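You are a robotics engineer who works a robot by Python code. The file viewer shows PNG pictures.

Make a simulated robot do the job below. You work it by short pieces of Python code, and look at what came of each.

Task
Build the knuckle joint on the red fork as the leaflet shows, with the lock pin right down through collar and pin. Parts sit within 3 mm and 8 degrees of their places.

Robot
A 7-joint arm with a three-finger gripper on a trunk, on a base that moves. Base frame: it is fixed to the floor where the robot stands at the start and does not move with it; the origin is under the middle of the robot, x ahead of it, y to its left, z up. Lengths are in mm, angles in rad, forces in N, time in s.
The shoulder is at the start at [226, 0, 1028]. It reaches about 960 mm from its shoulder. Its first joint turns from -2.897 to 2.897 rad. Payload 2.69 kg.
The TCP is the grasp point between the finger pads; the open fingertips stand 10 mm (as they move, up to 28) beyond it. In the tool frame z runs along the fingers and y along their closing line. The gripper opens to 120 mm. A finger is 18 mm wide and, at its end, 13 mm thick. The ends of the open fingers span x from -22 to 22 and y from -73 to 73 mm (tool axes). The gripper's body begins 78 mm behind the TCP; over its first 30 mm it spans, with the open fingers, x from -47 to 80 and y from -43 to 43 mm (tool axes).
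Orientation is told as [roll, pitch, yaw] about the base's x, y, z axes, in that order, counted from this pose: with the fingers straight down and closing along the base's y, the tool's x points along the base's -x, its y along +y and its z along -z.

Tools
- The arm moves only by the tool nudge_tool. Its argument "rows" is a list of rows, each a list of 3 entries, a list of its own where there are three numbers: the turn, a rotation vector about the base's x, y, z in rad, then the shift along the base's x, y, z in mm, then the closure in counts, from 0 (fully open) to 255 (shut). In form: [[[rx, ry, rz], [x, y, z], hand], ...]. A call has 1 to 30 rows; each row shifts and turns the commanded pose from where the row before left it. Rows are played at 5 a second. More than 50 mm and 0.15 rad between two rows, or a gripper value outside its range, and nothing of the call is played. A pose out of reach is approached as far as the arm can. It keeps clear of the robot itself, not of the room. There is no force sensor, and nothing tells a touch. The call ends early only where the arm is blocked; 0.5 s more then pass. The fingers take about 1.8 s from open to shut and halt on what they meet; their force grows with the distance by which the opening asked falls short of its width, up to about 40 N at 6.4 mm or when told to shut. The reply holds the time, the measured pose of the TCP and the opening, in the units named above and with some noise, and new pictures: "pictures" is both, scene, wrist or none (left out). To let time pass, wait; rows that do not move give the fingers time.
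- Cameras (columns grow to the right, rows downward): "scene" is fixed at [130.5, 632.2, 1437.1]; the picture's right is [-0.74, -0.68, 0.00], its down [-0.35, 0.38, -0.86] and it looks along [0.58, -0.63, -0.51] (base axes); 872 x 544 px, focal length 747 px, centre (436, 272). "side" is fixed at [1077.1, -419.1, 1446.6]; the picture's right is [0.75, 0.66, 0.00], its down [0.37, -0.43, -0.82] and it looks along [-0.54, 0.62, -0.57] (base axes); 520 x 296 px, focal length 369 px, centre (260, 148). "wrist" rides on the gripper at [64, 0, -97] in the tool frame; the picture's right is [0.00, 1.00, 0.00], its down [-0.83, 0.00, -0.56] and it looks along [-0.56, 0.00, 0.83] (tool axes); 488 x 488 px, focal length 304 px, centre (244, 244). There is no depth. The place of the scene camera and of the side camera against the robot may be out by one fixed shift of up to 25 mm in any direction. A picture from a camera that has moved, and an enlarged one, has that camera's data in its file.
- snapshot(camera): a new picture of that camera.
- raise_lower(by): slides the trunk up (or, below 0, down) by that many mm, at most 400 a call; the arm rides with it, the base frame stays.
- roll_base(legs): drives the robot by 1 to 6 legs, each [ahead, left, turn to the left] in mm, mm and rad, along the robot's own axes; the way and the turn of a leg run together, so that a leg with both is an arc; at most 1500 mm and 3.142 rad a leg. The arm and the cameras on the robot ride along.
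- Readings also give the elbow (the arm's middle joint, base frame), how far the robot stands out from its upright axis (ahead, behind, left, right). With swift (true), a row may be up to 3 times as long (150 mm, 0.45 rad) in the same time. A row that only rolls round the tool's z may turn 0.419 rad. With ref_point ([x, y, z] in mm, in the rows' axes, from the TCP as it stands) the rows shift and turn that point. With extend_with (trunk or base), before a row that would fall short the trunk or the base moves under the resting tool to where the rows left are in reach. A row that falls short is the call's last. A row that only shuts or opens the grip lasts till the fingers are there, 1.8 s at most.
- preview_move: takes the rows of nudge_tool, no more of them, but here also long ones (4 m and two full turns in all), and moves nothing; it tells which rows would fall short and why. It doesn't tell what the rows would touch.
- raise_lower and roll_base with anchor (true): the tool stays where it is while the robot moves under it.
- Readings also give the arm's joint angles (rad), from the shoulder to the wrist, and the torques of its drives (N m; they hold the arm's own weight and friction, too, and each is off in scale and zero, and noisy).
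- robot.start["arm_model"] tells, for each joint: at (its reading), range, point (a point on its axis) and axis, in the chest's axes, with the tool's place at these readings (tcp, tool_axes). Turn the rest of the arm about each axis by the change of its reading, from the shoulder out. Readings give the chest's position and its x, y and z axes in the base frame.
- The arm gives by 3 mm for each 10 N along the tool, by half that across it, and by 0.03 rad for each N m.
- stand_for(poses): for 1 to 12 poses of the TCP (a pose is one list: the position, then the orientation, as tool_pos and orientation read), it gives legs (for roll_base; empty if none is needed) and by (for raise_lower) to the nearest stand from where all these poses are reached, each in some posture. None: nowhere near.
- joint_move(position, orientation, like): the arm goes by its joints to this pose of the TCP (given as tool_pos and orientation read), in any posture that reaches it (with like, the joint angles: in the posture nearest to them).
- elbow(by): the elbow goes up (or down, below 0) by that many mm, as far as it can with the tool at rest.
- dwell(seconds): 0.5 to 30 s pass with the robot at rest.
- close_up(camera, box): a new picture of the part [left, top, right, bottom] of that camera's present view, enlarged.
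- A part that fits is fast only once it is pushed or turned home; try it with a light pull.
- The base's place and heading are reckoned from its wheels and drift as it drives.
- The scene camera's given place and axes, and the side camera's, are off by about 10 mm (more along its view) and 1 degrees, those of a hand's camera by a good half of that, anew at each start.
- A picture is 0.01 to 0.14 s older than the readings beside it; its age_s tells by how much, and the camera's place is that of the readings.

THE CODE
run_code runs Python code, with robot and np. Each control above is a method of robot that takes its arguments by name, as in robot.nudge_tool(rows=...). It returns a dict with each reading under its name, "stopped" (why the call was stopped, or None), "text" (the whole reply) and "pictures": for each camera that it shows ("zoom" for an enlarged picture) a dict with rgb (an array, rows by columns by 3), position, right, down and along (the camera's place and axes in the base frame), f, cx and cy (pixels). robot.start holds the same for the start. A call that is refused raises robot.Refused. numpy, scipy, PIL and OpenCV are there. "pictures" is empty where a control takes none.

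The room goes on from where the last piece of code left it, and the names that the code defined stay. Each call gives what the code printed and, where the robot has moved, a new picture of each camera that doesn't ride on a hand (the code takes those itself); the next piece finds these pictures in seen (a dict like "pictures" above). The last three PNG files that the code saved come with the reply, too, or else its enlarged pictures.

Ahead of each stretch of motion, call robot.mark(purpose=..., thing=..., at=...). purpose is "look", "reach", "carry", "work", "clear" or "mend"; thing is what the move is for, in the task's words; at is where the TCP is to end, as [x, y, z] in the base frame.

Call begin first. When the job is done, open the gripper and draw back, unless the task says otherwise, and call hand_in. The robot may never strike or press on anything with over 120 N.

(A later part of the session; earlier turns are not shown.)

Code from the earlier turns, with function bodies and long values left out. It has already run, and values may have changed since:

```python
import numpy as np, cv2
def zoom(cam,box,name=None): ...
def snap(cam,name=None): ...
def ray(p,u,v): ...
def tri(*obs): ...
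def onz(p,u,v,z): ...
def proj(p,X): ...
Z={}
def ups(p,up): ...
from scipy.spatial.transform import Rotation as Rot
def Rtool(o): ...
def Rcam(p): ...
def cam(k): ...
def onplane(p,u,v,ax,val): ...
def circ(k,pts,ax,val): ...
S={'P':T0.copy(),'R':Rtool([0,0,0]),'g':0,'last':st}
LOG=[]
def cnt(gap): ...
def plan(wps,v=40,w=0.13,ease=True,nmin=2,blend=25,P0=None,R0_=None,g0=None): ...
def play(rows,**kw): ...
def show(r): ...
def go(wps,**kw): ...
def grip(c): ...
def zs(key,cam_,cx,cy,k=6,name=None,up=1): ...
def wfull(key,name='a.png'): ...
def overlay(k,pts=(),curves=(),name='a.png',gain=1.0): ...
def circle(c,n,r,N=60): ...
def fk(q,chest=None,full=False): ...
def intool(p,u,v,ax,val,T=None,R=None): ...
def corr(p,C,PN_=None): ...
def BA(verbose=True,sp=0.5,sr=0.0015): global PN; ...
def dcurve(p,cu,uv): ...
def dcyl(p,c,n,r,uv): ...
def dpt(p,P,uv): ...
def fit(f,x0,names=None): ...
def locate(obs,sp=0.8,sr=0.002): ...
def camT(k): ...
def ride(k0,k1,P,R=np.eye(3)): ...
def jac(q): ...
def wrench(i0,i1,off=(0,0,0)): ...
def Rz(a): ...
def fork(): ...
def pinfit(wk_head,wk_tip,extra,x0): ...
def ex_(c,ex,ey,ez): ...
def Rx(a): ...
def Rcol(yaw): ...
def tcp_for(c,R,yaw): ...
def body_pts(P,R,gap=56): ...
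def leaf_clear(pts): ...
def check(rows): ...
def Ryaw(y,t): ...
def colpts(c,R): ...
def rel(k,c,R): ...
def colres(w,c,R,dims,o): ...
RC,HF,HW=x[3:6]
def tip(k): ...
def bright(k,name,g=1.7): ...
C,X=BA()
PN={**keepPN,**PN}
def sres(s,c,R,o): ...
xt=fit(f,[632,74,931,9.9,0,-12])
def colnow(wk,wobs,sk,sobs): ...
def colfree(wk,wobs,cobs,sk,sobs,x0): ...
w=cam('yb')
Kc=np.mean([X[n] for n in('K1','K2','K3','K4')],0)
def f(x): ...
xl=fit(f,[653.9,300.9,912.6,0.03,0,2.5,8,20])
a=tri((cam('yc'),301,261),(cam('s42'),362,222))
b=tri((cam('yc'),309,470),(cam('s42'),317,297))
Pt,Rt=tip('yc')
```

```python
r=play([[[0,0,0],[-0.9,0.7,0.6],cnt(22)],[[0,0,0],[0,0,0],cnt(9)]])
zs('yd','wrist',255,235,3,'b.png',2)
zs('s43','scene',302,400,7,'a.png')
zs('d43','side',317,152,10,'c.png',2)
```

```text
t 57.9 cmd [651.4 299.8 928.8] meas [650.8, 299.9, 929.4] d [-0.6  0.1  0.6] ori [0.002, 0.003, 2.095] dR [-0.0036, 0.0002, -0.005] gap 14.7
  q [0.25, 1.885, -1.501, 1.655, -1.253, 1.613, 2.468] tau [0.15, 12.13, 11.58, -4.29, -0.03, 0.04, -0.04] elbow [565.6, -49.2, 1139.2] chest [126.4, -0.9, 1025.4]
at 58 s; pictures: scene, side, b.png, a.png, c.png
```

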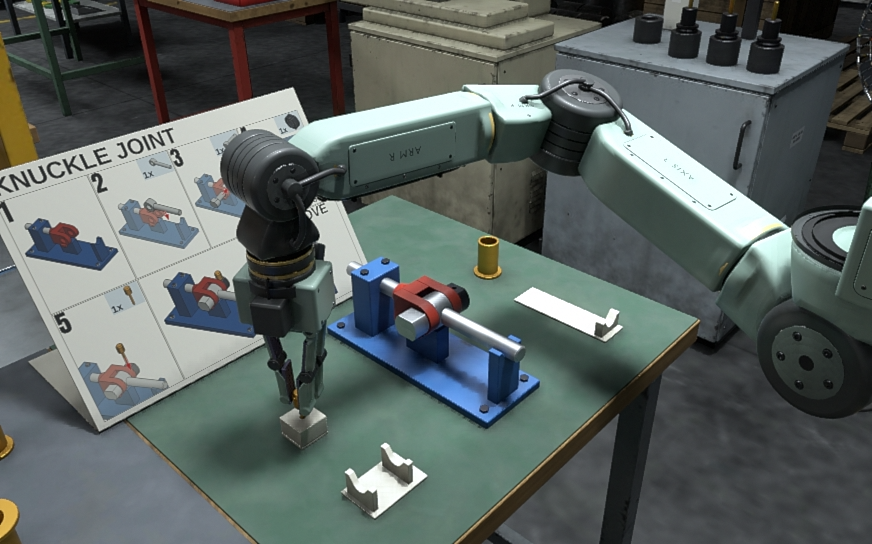

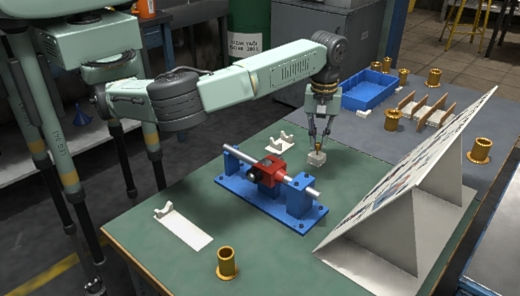

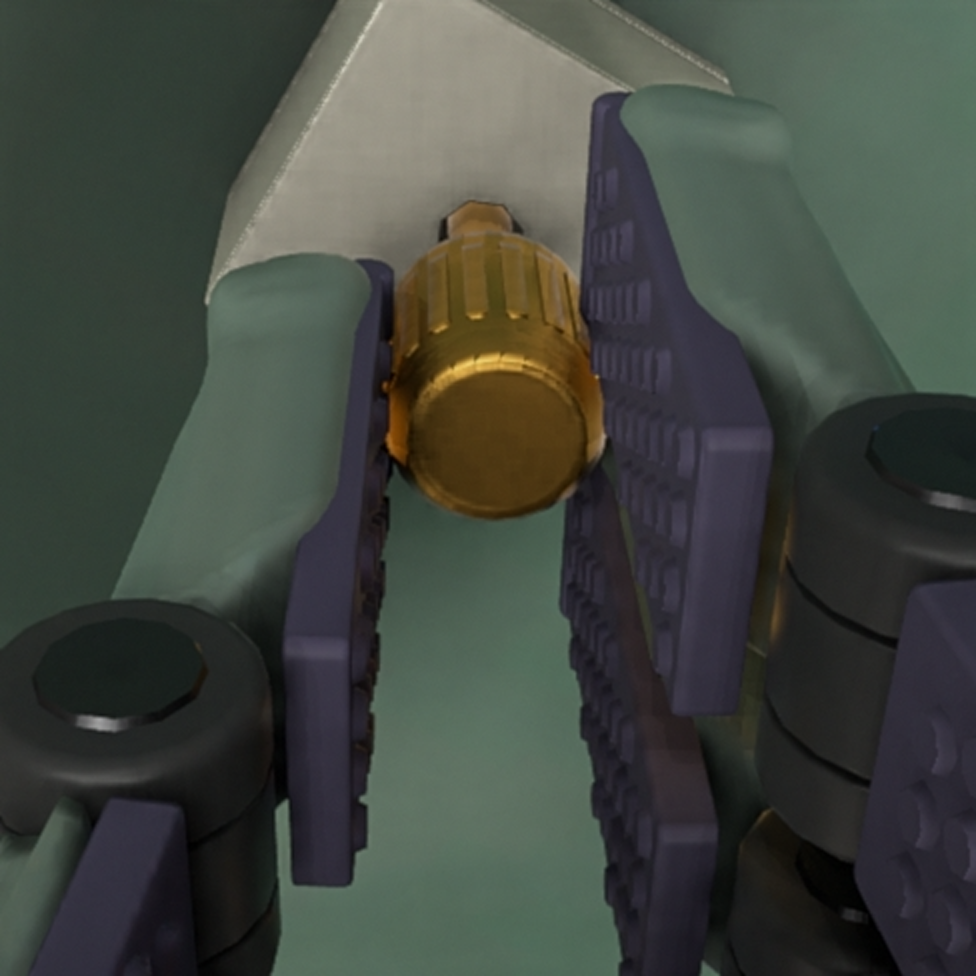

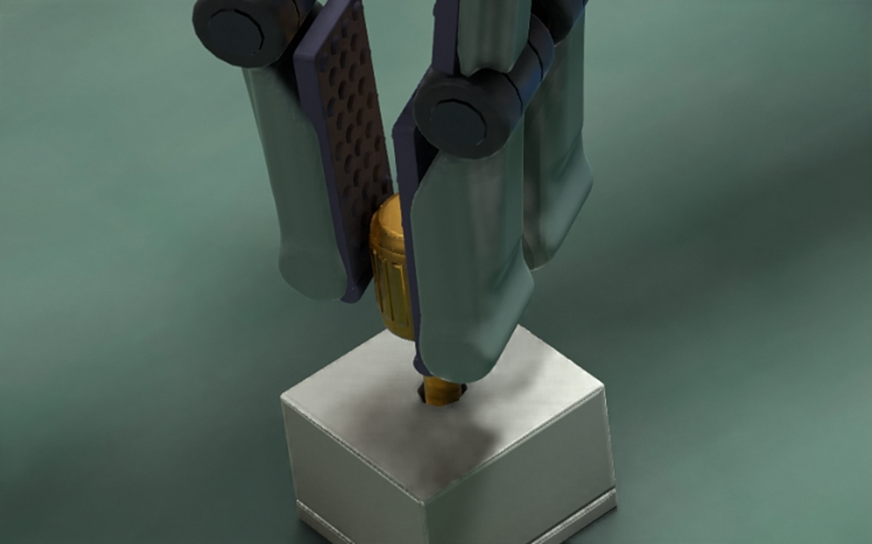

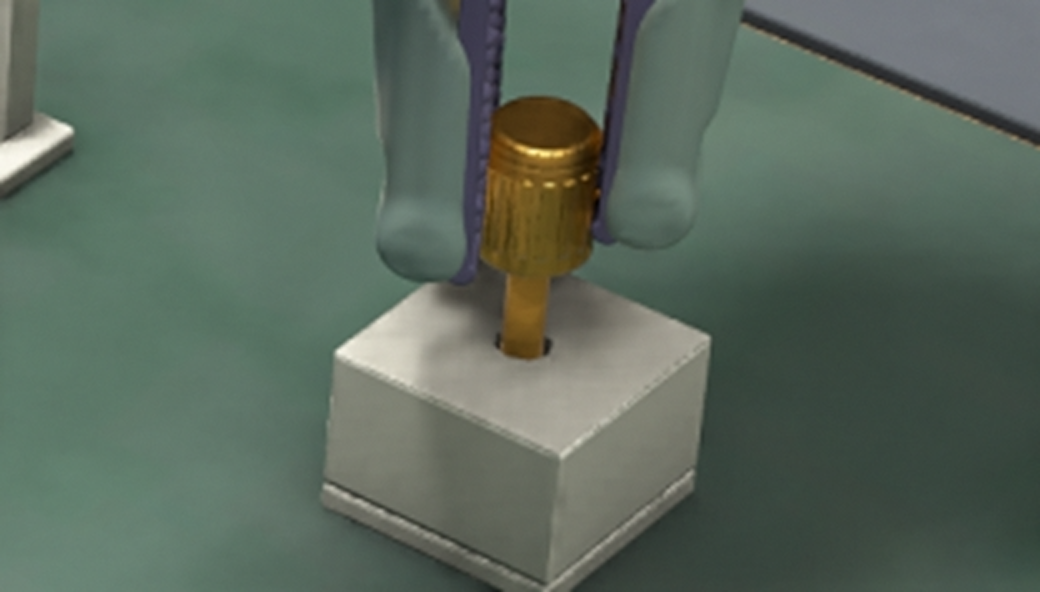

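```python
Pg=S['P'].copy()
robot.mark(purpose='carry',thing='lock pin',at=list(Pg+[-20.6,-226,53]))
rows=plan([(Pg+[0,0,30],None,None),(Pg+[0,0,60],None,None),(Pg+[-8,-90,118],None,None),(Pg+[-19,-205,116],None,None),(Pg+[-20.6,-226,104],None,None)],v=30,blend=14)
print(robot.preview_move(rows=rows)['text'])
r=play(rows)
wfull('ye','a.png')
zs('s44','scene',455,272,7,'b.png')
zs('d44','side',255,156,8,'c.png',2)
```

```text
every row is in reach
t 60.9 cmd [ 630.8   73.8 1032.8] meas [632.1, 72.8, 1033.3] d [ 1.3 -1.   0.5] ori [0.002, 0.003, 2.095] dR [-0.0036, 0.0002, -0.005] gap 14.7
  q [0.855, 1.913, -1.154, 1.895, -1.101, 1.831, 2.218] tau [-0.43, 10.21, 9.75, -5.86, -0.03, 0.11, -0.06] elbow [470.2, -229.8, 1161.7] chest [125.6, -0.4, 1026.6]
at 61 s; pictures: scene, side, a.png, b.png, c.png
```

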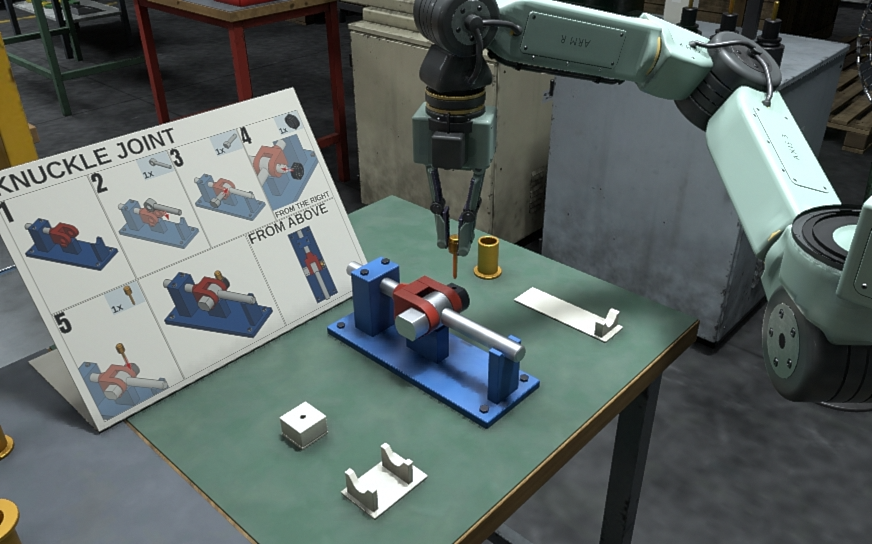

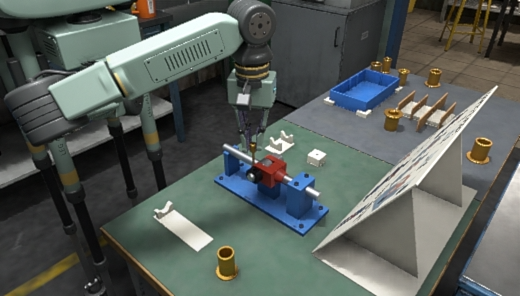

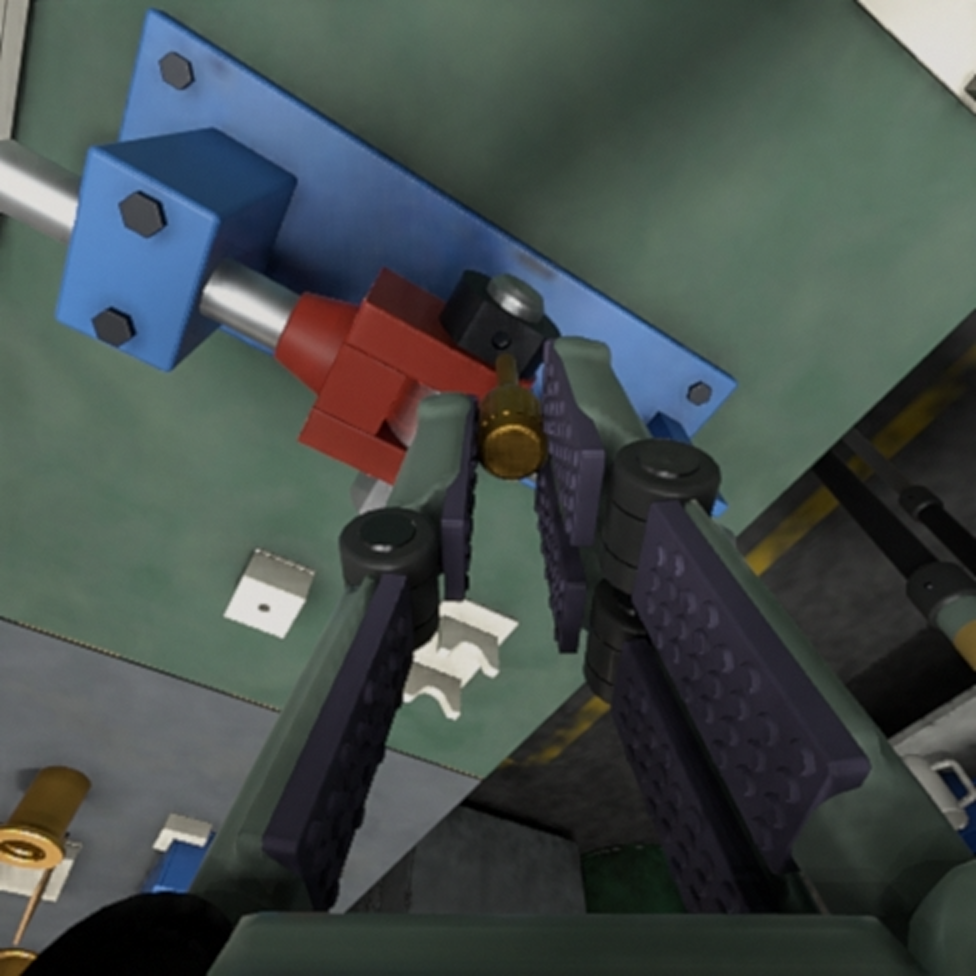

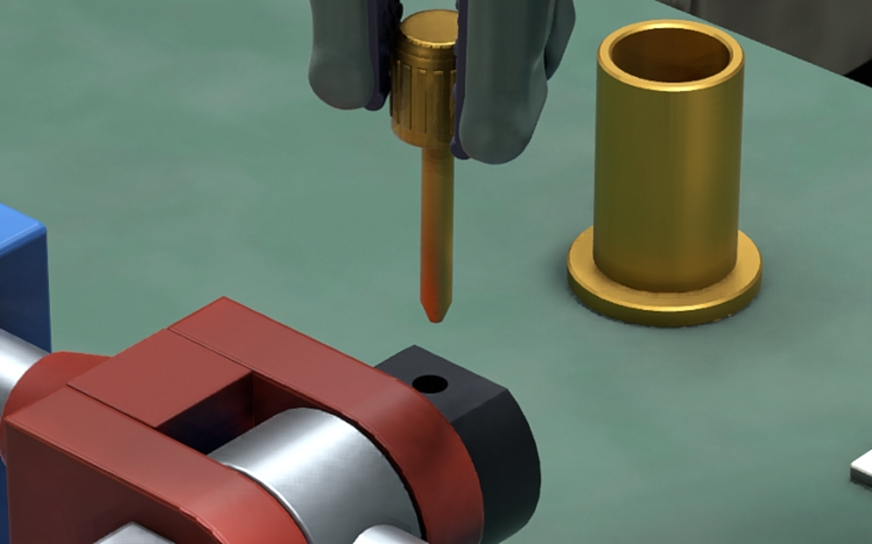

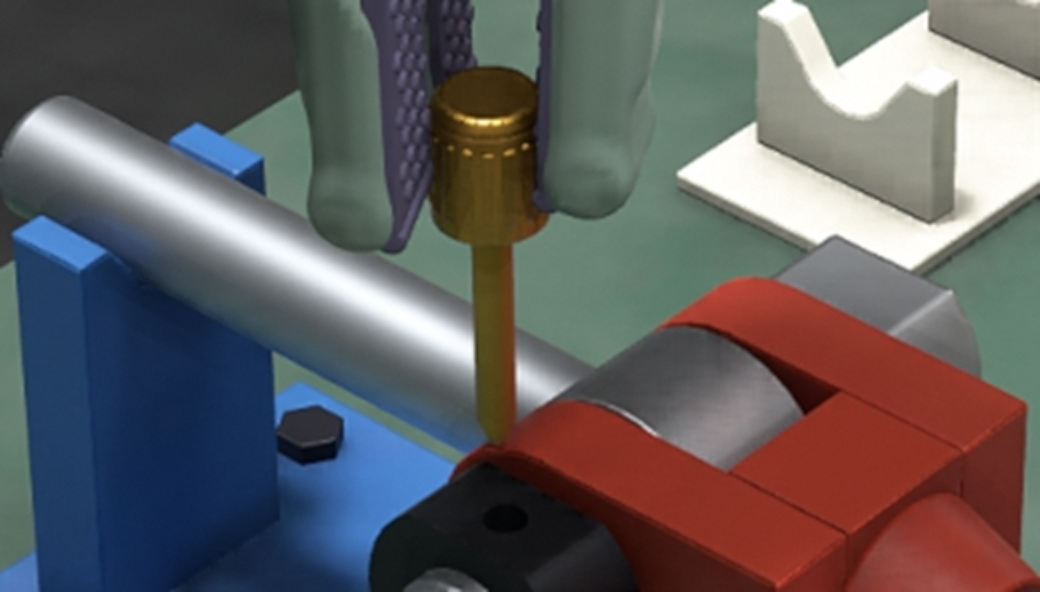

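```python
zs('yf','wrist',251,190,4.5,None,2);bright('yf','a.png',2.2)
zs('yg','wrist',130,130,1.9,'b.png',2)
```

```text
at 61 s; pictures: a.png, b.png
```

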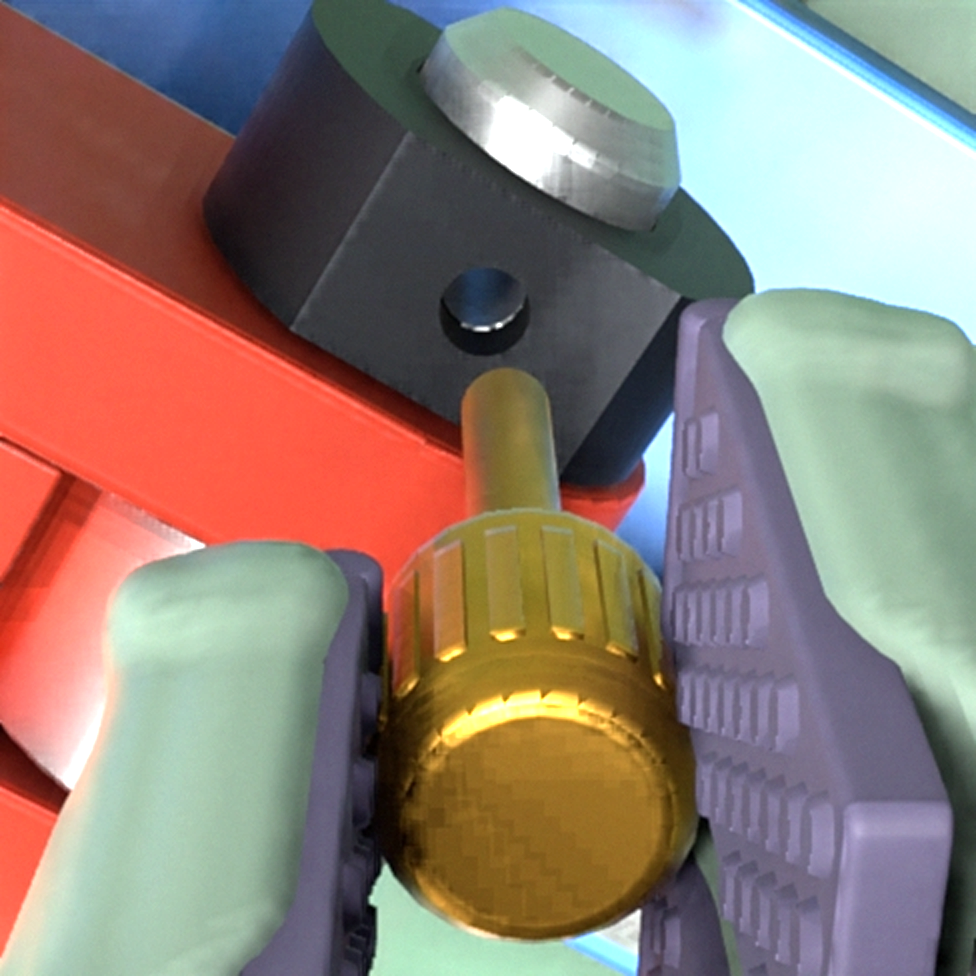

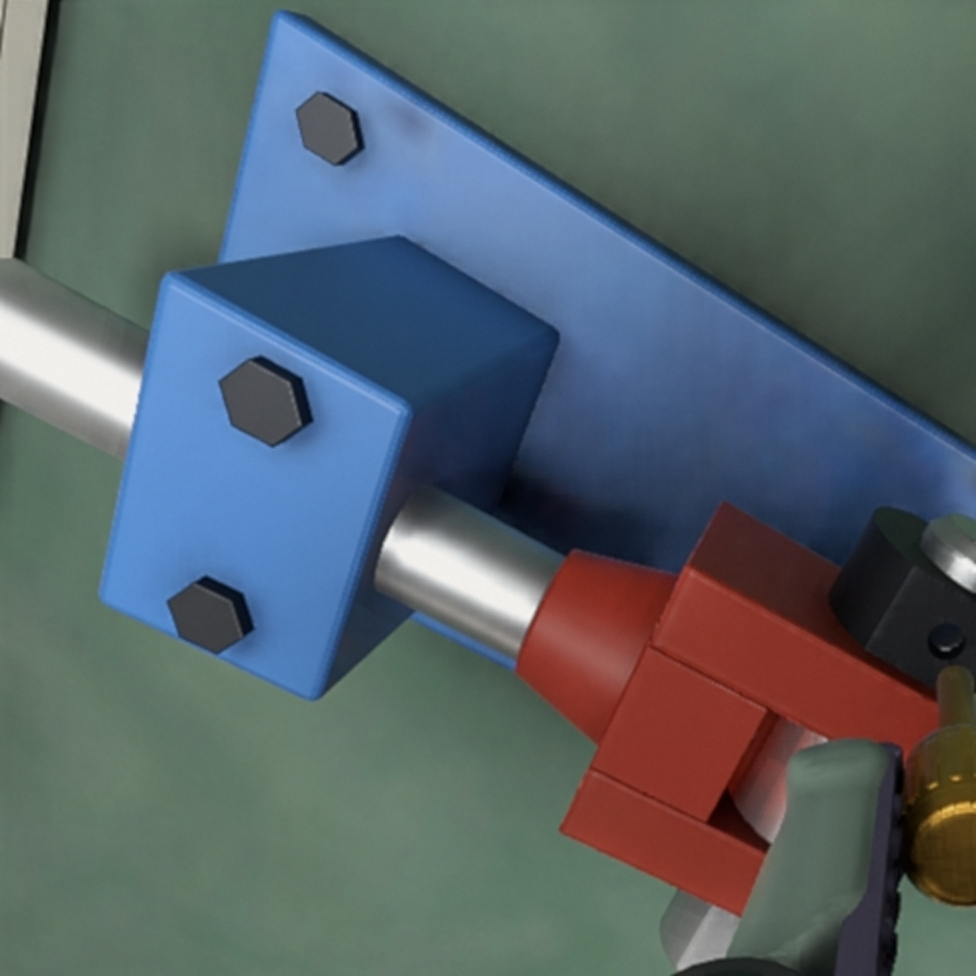

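```python
locate([('yg','B4',326,129),('yg','B2',261,404),('yg','B1',204,617),('yg','F2',686,565),('yg','F1',560,831),('yg','F3',767,710),('yg','F4',708,820),('yg','F8',651,646),('yg','F7',590,768),('ye','B6',699,394)])
def f(x):
    c=x[:3];R=Rot.from_rotvec(x[3:6]).as_matrix()
    return colres(cam('yf'),c,R,(RC,HF,HW),dict(tl=(407,133),tr=(683,296),fl=(292,328),fr=(558,482),h=(485,310)))+sres(cam('s41'),c,R,dict(tl=(399,85),tr=(559,161),h=(426,153)))+colres(cam('d42'),c,R,(RC,HF,HW),dict(tr=(357,120),tl=(560,231),fl=(695,135),fr=(491,27),h=(523,126),bl=(566,539)))
xcol=fit(f,[632.3,75,931,0,0,0]);Rcl=Rot.from_rotvec(xcol[3:]).as_matrix();HOLE=xcol[:3]+HF*Rcl[:,2];print('hole',HOLE)
def f(x):
    tp=x[:3];n=np.array([x[3],x[4],1]);n/=np.linalg.norm(n);s,d,w=cam('s44'),cam('d44'),cam('yf');rr=x[6]
    return [dpt(s,tp,[436,320]),dpt(d,tp,[497,443]),dpt(w,tp+n*x[5],[537,825]),dpt(d,tp+n*x[5],[484,91]),dpt(s,tp+n*x[5],[432,26])*.5,
      dcyl(s,tp,n,rr,[(421,155),(420,295),(453,160),(452,295)]),dcyl(d,tp,n,rr,[(471,250),(476,410),(513,250),(516,410)]),dcyl(w,tp,n,rr,[(461,420),(466,505),(551,415),(560,505)]),dcurve(w,circle(tp+n*x[7],n,rr),[(505,368),(475,380),(537,381)])]
xL=fit(f,[631,74,959,0,0,57,2.8,5]);print('tip-hole',xL[:3]-HOLE)
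w=cam('yf');print('pin hole edge',[onz(w,u,v,xt[2]+9.9) for u,v in [(462,325),(485,331),(505,326)]])
```

```text
locate [ 1.    0.65 -0.13] [-0.0006, 0.0026, -0.0004] [-0.0, -0.1, 0.1, 0.0, 0.2, 0.4, 0.2, -0.2, -0.2, 0.1, 0.1, -0.1, -0.4, 0.2, -0.3, -0.2, 0.1, -0.0, 0.1, 0.0]
fit [632.648, 74.91, 930.967, 0.004, -0.006, -0.003]
 res [[-0.1, -0.2], [-0.2, -0.1], [-0.2, 0.0], [-0.1, -0.2], [-0.1, 0.1], [-0.0, -0.0], [0.1, 0.2], [0.1, 0.1], [-0.4, -0.2], [-0.1, -0.1], [0.0, 0.0], [-0.2, -0.2], [0.0, 0.0], [-0.0, 0.0]]
hole [632.55  74.85 946.57]
fit [632.0, 74.009, 959.737, -0.001, -0.007, 57.735, 2.765, 5.721]
 res [[0.1, -0.0], [0.1, 0.0], [0.2, -0.0], [0.7, -0.0], [0.6, -0.0], [0.1, 0.1, -0.2, -0.1], [0.2, 0.1, -0.1, -0.2], [0.1, 0.0, 0.1, -0.0], [0.0, 0.0, -0.0]]
tip-hole [-0.55 -0.84 13.17]
pin hole edge [array([632.32,  78.03, 941.48]), array([630.68,  77.57, 941.48]), array([629.64,  76.53, 941.48])]
at 61 s; pictures: none, as the robot has not moved
```

```python
robot.mark(purpose='work',thing='lock pin',at=list(S['P']+[0.5,1.3,-52]))
r=go([(S['P']+[0.5,1.3,-11.5],Rot.from_rotvec([-0.006,0.001,0]).as_matrix()@S['R'],None)],v=5)
zs('yh','wrist',251,190,4.5,None,2);bright('yh','a.png',2.2)
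zs('s45','scene',455,275,10,None);bright('s45','b.png',1.6)
zs('d45','side',253,162,12,None,2);bright('d45','c.png',2)
```

```text
t 62.2 cmd [ 631.3   75.1 1021.3] meas [632.1, 75.1, 1021.8] d [0.8 0.  0.5] ori [0.002, 0.003, 2.095] dR [0.0024, -0.0008, -0.005] gap 14.7
  q [0.853, 1.902, -1.173, 1.909, -1.115, 1.813, 2.225] tau [-0.38, 10.14, 10.06, -5.46, -0.04, 0.07, -0.12] elbow [467.5, -232.2, 1157.5] chest [125.7, -0.4, 1026.6]
at 62 s; pictures: scene, side, a.png, b.png, c.png
```

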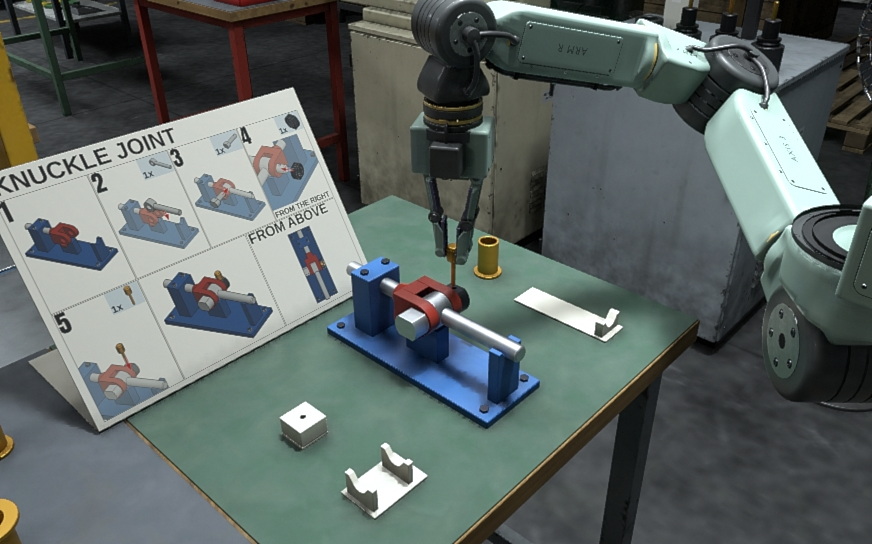

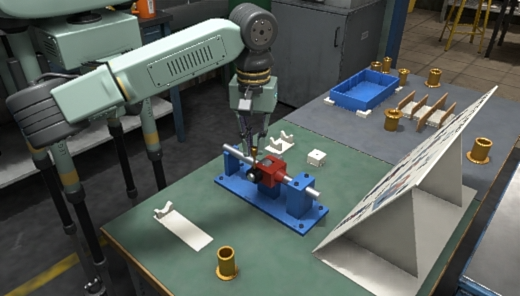

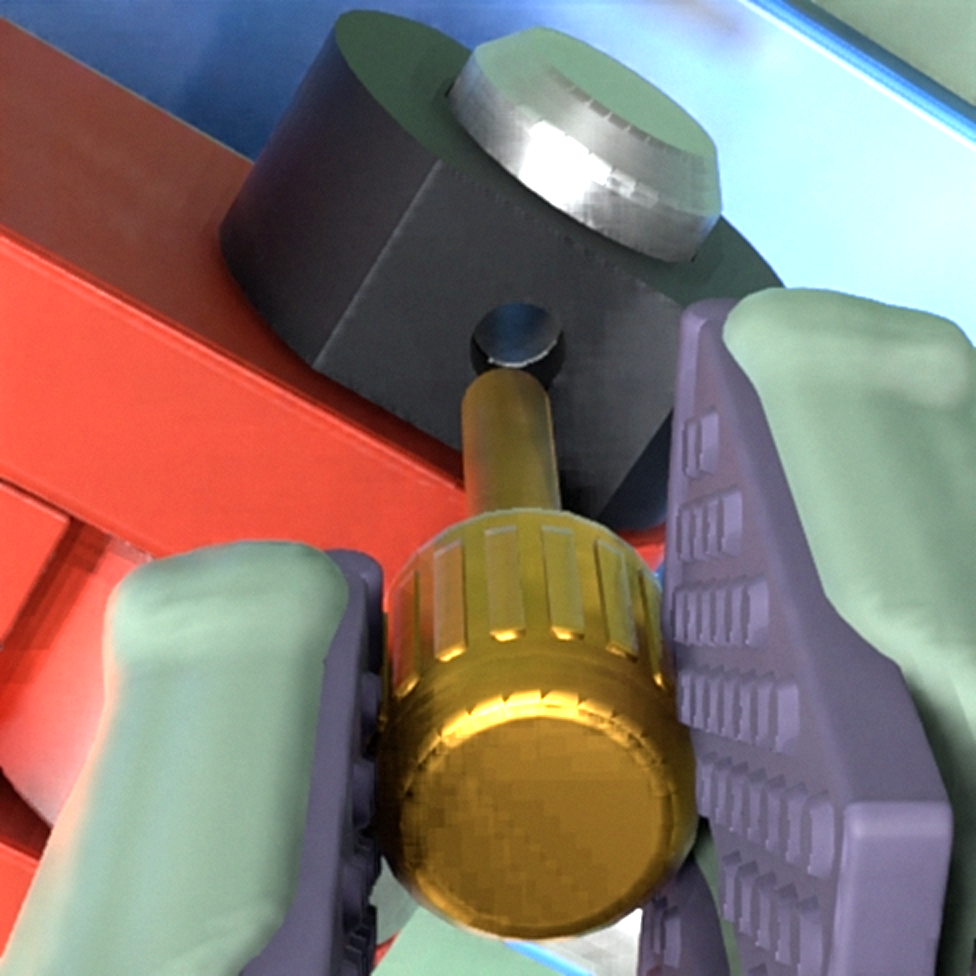

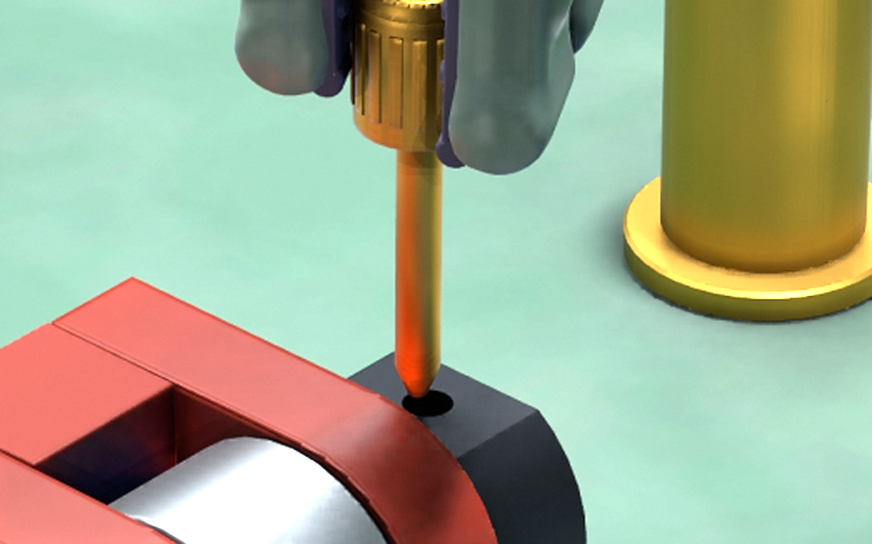

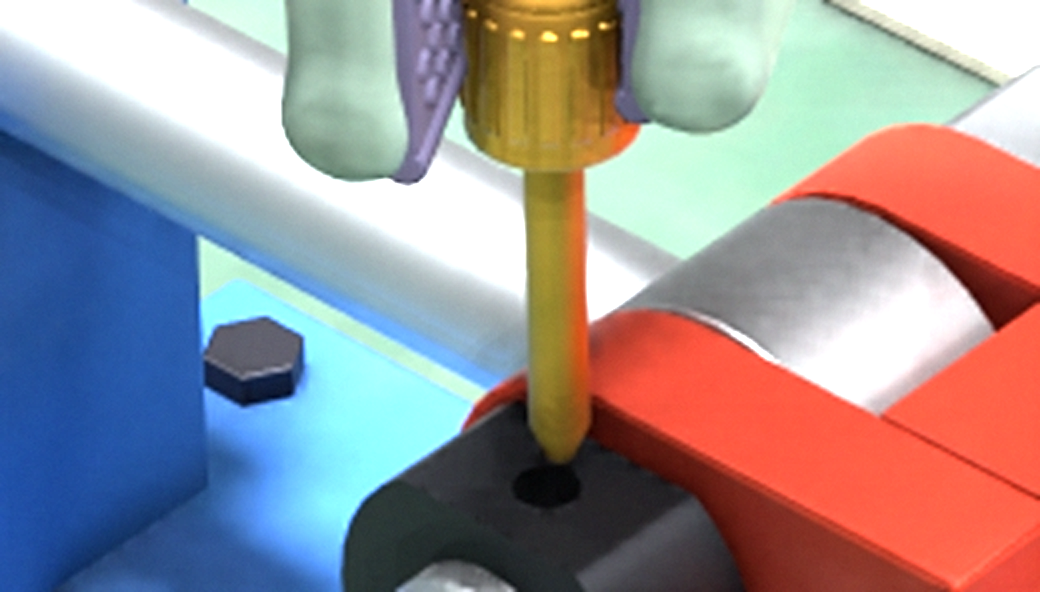

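```python
ex,ey,ez=Rcl.T;a=np.sqrt(RC**2-HF**2);cc=xcol[:3]
TL,FL=cc+a*ex-HW*ey+HF*ez,cc+a*ex+HW*ey+HF*ez
nL=np.array([xL[3],xL[4],1]);nL/=np.linalg.norm(nL)
def locknow(wk,wobs,sk,sobs,dk,dobs):
    pose=Z[wk]['pose']
    def f(x):
        PN[pose]=x;tp,D=ride('yf',wk,xL[:3]);n=D@nL;w=cam(wk)
        return [dpt(w,P,uv) for P,uv in wobs]+[dpt(cam(sk),tp,sobs[0]) if sobs[0] else [0],dcyl(cam(sk),tp,n,2.77,sobs[1]),dpt(cam(dk),tp,dobs[0]) if dobs[0] else [0],dcyl(cam(dk),tp,n,2.77,dobs[1]),x[:3]*.2/.8,x[3:]*.2/.002]
    PN[pose]=fit(f,np.zeros(6));tp,D=ride('yf',wk,xL[:3]);print('tip-hole',tp-HOLE,'axis',np.round(D@nL,4).tolist());return tp,D@nL
tp,n=locknow('yh',[(TL,(440,160)),(FL,(314,367)),(HOLE,(518,349))],'s45',((418,396),[(396,160),(395,360),(441,170),(440,360)]),'d45',((560,463),[(524,180),(530,415),(584,180),(590,415)]))
```

```text
fit [0.312, 0.638, 0.956, -0.001, 0.001, 0.0]
 res [[-0.1, -0.1], [-0.1, 0.0], [0.1, 0.0], [-0.1, -0.1], [0.1, -0.0, -0.2, -0.0], [0.1, 0.1], [-0.0, -0.0, -0.1, -0.0], [0.1, 0.2, 0.2], [-0.1, 0.1, 0.0]]
tip-hole [0.4  1.57 1.8 ] axis [-0.002, -0.0082, 1.0]
at 62 s; pictures: none, as the robot has not moved
```

```python
r=play([[[0,0,0],[-0.3,-1.3,-0.5],cnt(9)],[[0,0,0],[0,0,-1.5],cnt(9)],[[0,0,0],[0,0,-1.5],cnt(9)]])
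zs('yi','wrist',251,190,4.5,None,2);bright('yi','a.png',2.2)
zs('s46','scene',455,275,10,None);bright('s46','b.png',1.6)
zs('d46','side',253,162,12,None,2);bright('d46','c.png',2)
```

```text
t 63.1 cmd [ 631.    73.8 1017.8] meas [632.5, 74.8, 1018.4] d [1.5 1.  0.6] ori [0.002, 0.003, 2.095] dR [0.0024, -0.0008, -0.005] gap 14.7
  q [0.859, 1.897, -1.178, 1.918, -1.121, 1.806, 2.225] tau [0.33, 10.03, 10.36, -4.86, -0.08, 0.01, 0.02] elbow [470.6, -230.5, 1153.5] chest [125.6, -0.4, 1026.6]
at 63 s; pictures: scene, side, a.png, b.png, c.png
```

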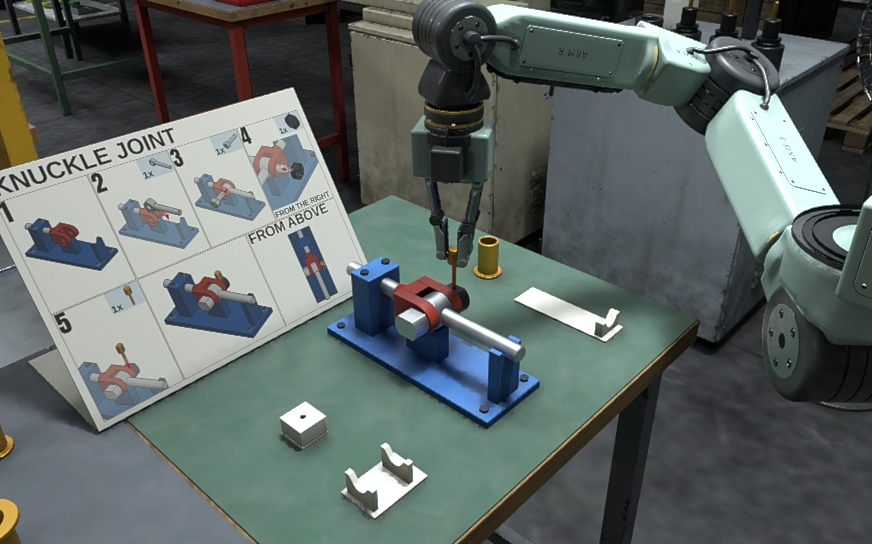

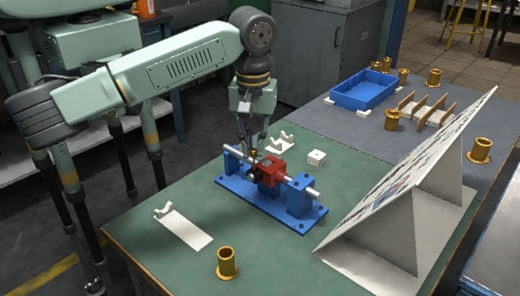

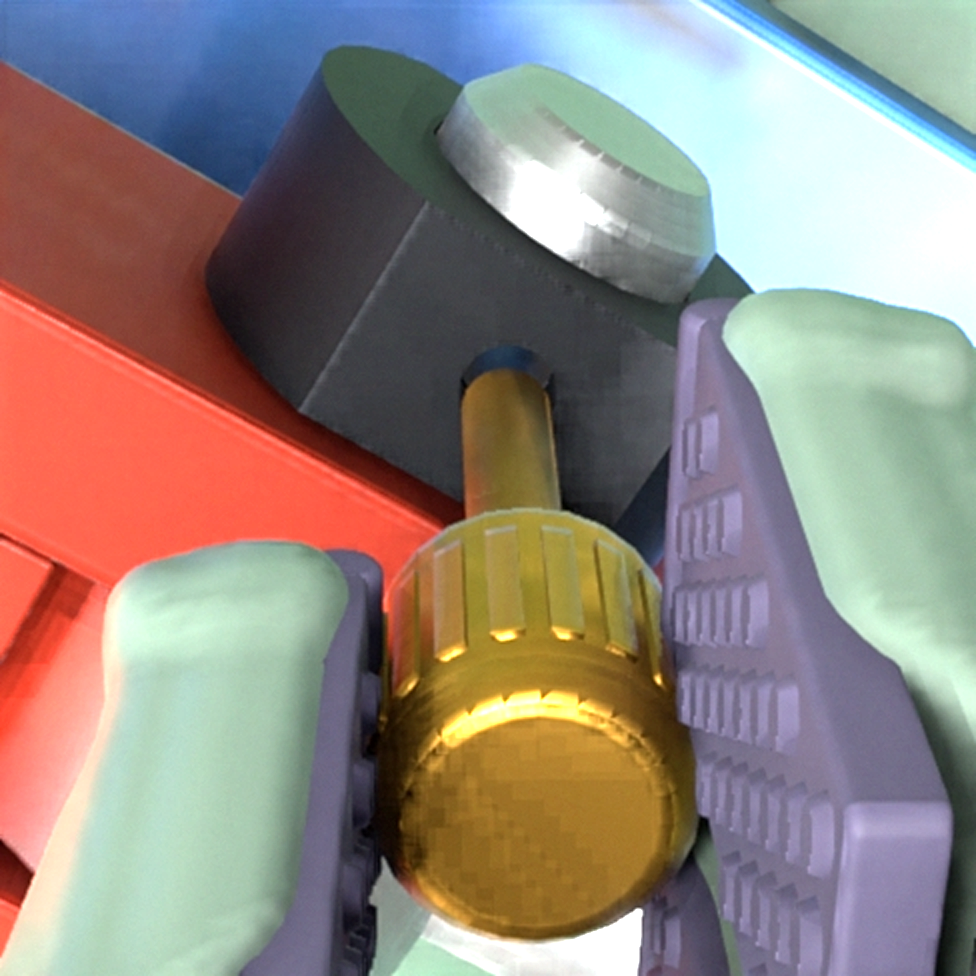

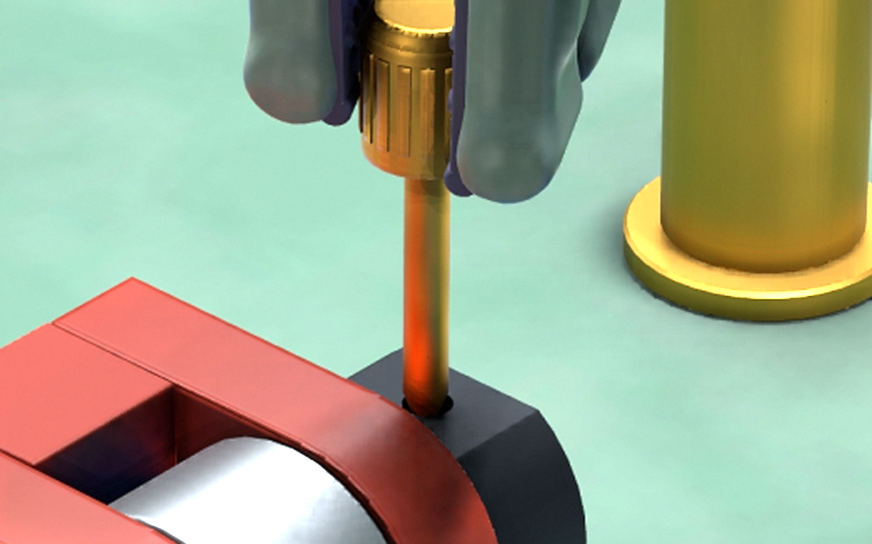

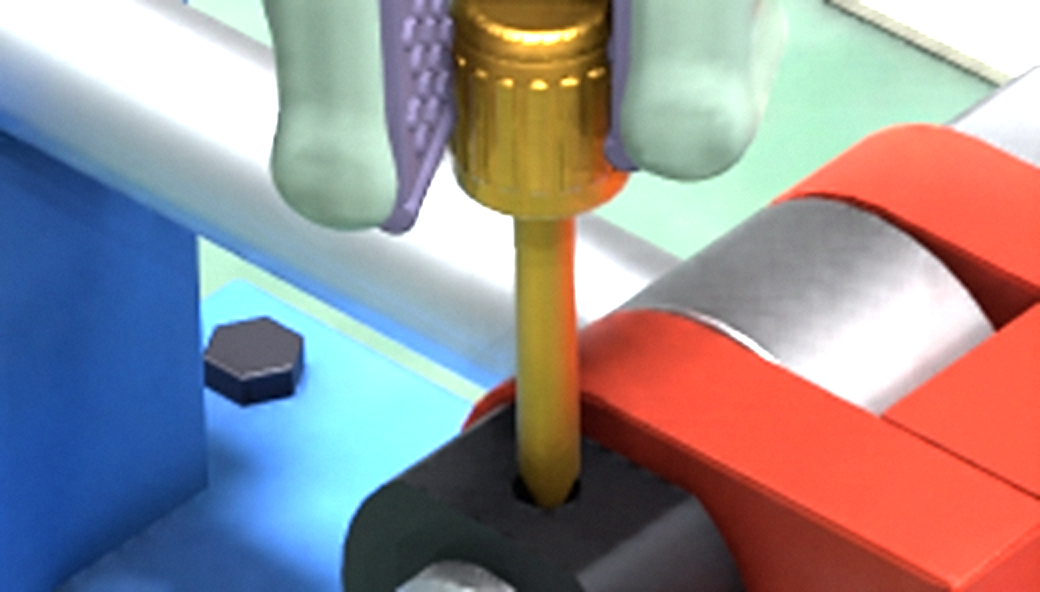

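```python
i0=len(LOG)-1
r=go([(S['P']+[-0.1,-0.2,-15],Rot.from_rotvec([-0.003,0,0]).as_matrix()@S['R'],None)],v=5)
print(wrench(i0,-1,(0,0,-60)))
zs('s47','scene',455,285,10,None);bright('s47','b.png',1.6)
zs('d47','side',253,168,10,None,2);bright('d47','c.png',2)
```

```text
t 64.5 cmd [ 630.9   73.6 1002.8] meas [633.2, 73.9, 1004.7] d [2.3 0.3 1.9] ori [0.007, 0.003, 2.096] dR [0.0029, 0.0035, -0.004] gap 14.7
  q [0.86, 1.883, -1.201, 1.937, -1.136, 1.792, 2.227] tau [0.7, 9.7, 10.25, -4.8, -0.12, 0.07, -0.06] elbow [470.2, -235.5, 1149.8] chest [125.6, -0.4, 1026.6]
(array([ 0.06, -0.29, -0.6 ]), array([ 0.25, -0.23,  0.14,  0.01,  0.01, -0.01, -0.08]))
at 65 s; pictures: scene, side, b.png, c.png
```

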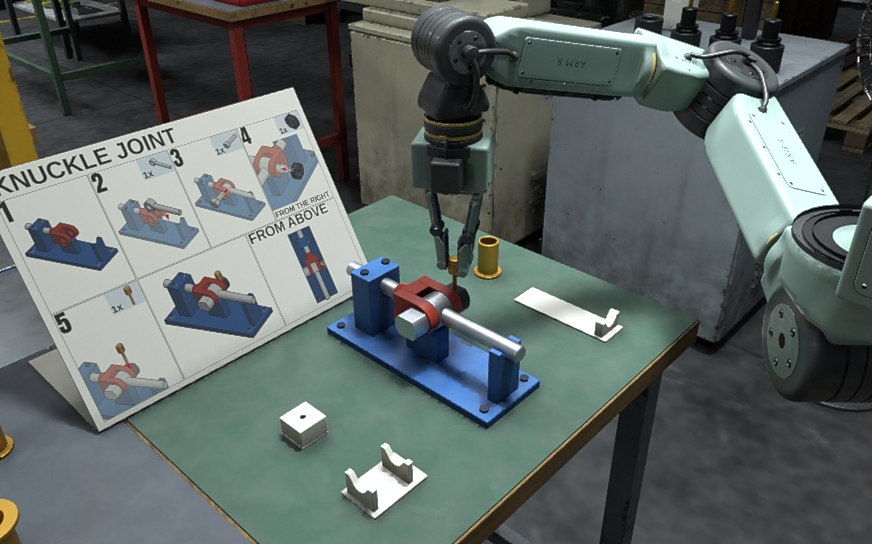

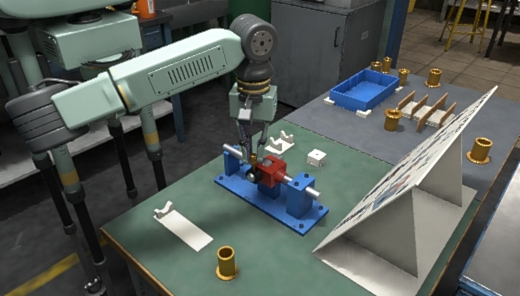

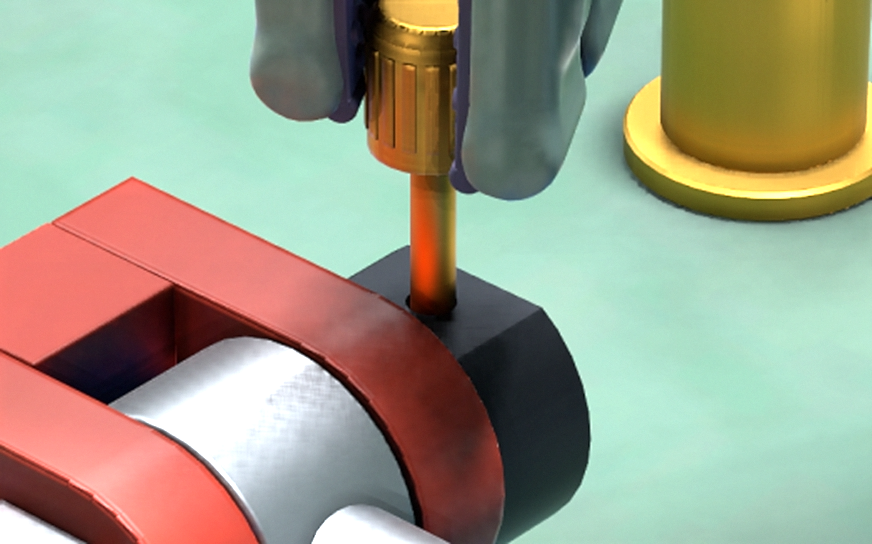

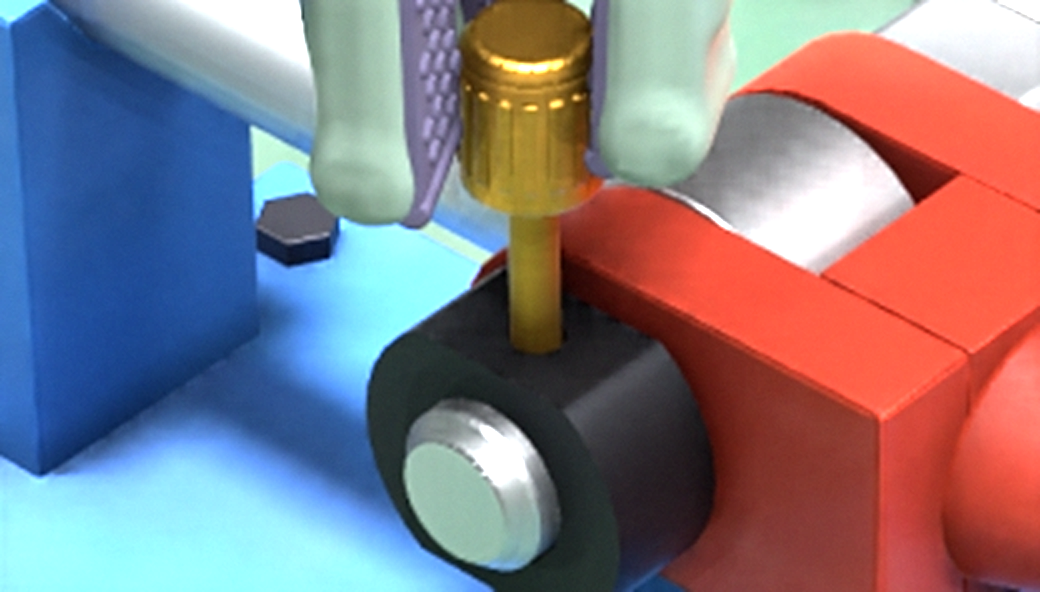

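```python
r=go([(S['P']+[0,0,-19.5],None,None)],v=5)
print(wrench(i0,-1,(0,0,-50)))
zs('s48','scene',455,290,10,None);bright('s48','b.png',1.6)
zs('d48','side',253,172,10,None,2);bright('d48','c.png',2)
```

```text
t 66.1 cmd [630.9  73.6 983.3] meas [632.0, 73.2, 983.9] d [ 1.1 -0.4  0.6] ori [0.007, 0.003, 2.096] dR [0.0029, 0.0035, -0.004] gap 14.7
  q [0.867, 1.861, -1.234, 1.97, -1.166, 1.761, 2.236] tau [-0.31, 9.9, 9.87, -4.83, 0.02, 0.19, -0.1] elbow [473.7, -238.0, 1139.5] chest [125.6, -0.4, 1026.6]
(array([-0.56, -0.27, -0.85]), array([-0.71,  0.06, -0.13, -0.23, -0.02,  0.05, -0.12]))
at 66 s; pictures: scene, side, b.png, c.png
```

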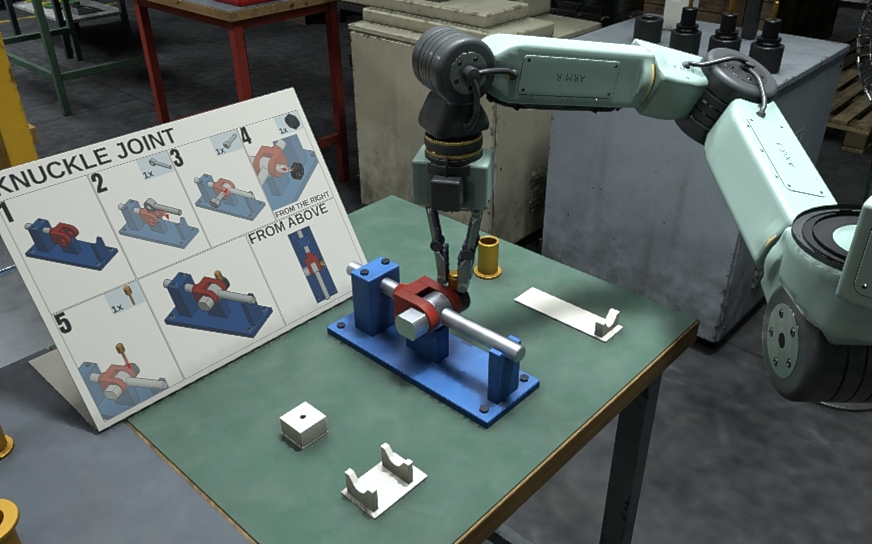

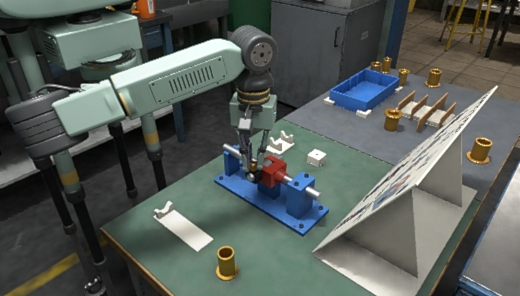

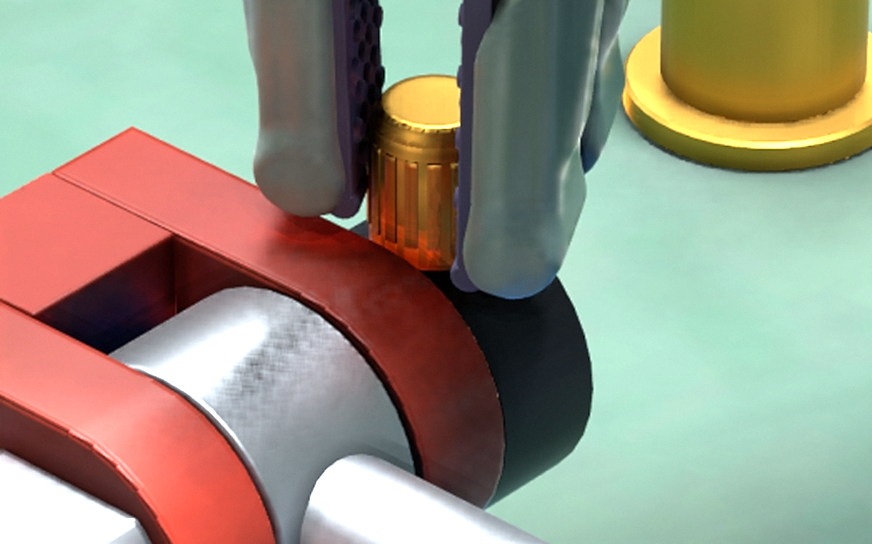

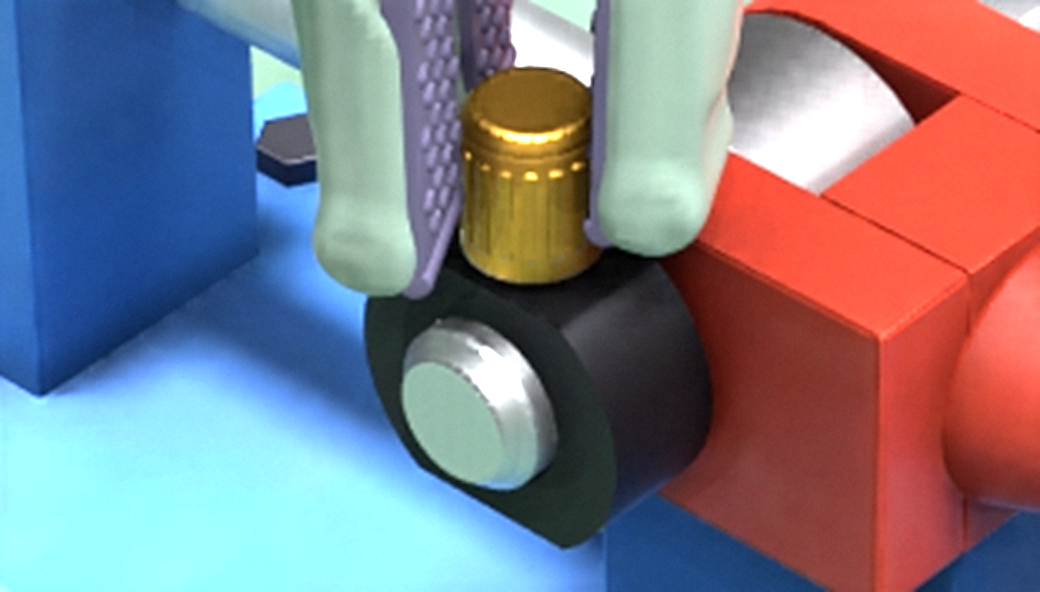

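```python
print('top',tri((cam('s48'),428,100),(cam('d48'),528,98)),'seated would be',HOLE[2]+xl[7])
r=go([(S['P']+[0,0,-5],None,None)],v=2)
print(wrench(-2,-1,(0,0,-40)))
zs('s49','scene',455,290,10,None);bright('s49','b.png',1.6)
zs('d49','side',253,172,10,None,2);bright('d49','c.png',2)
```

```text
top (array([632.37,  74.15, 968.22]), [0.7, 0.7]) seated would be 965.7364270538164
t 67.2 cmd [630.9  73.6 978.3] meas [631.8, 72.7, 980.8] d [ 0.9 -0.9  2.5] ori [0.006, 0.006, 2.096] dR [0.0008, 0.0011, -0.004] gap 14.7
  q [0.867, 1.859, -1.239, 1.976, -1.171, 1.756, 2.238] tau [-0.21, 9.16, 7.42, -3.1, 0.12, -0.01, -0.05] elbow [471.8, -241.2, 1141.6] chest [125.2, -0.5, 1026.8]
(array([-0.21,  0.61, -6.94]), array([ 0.36,  0.74, -0.17,  0.72, -0.02, -0.05,  0.05]))
at 67 s; pictures: scene, side, b.png, c.png
```

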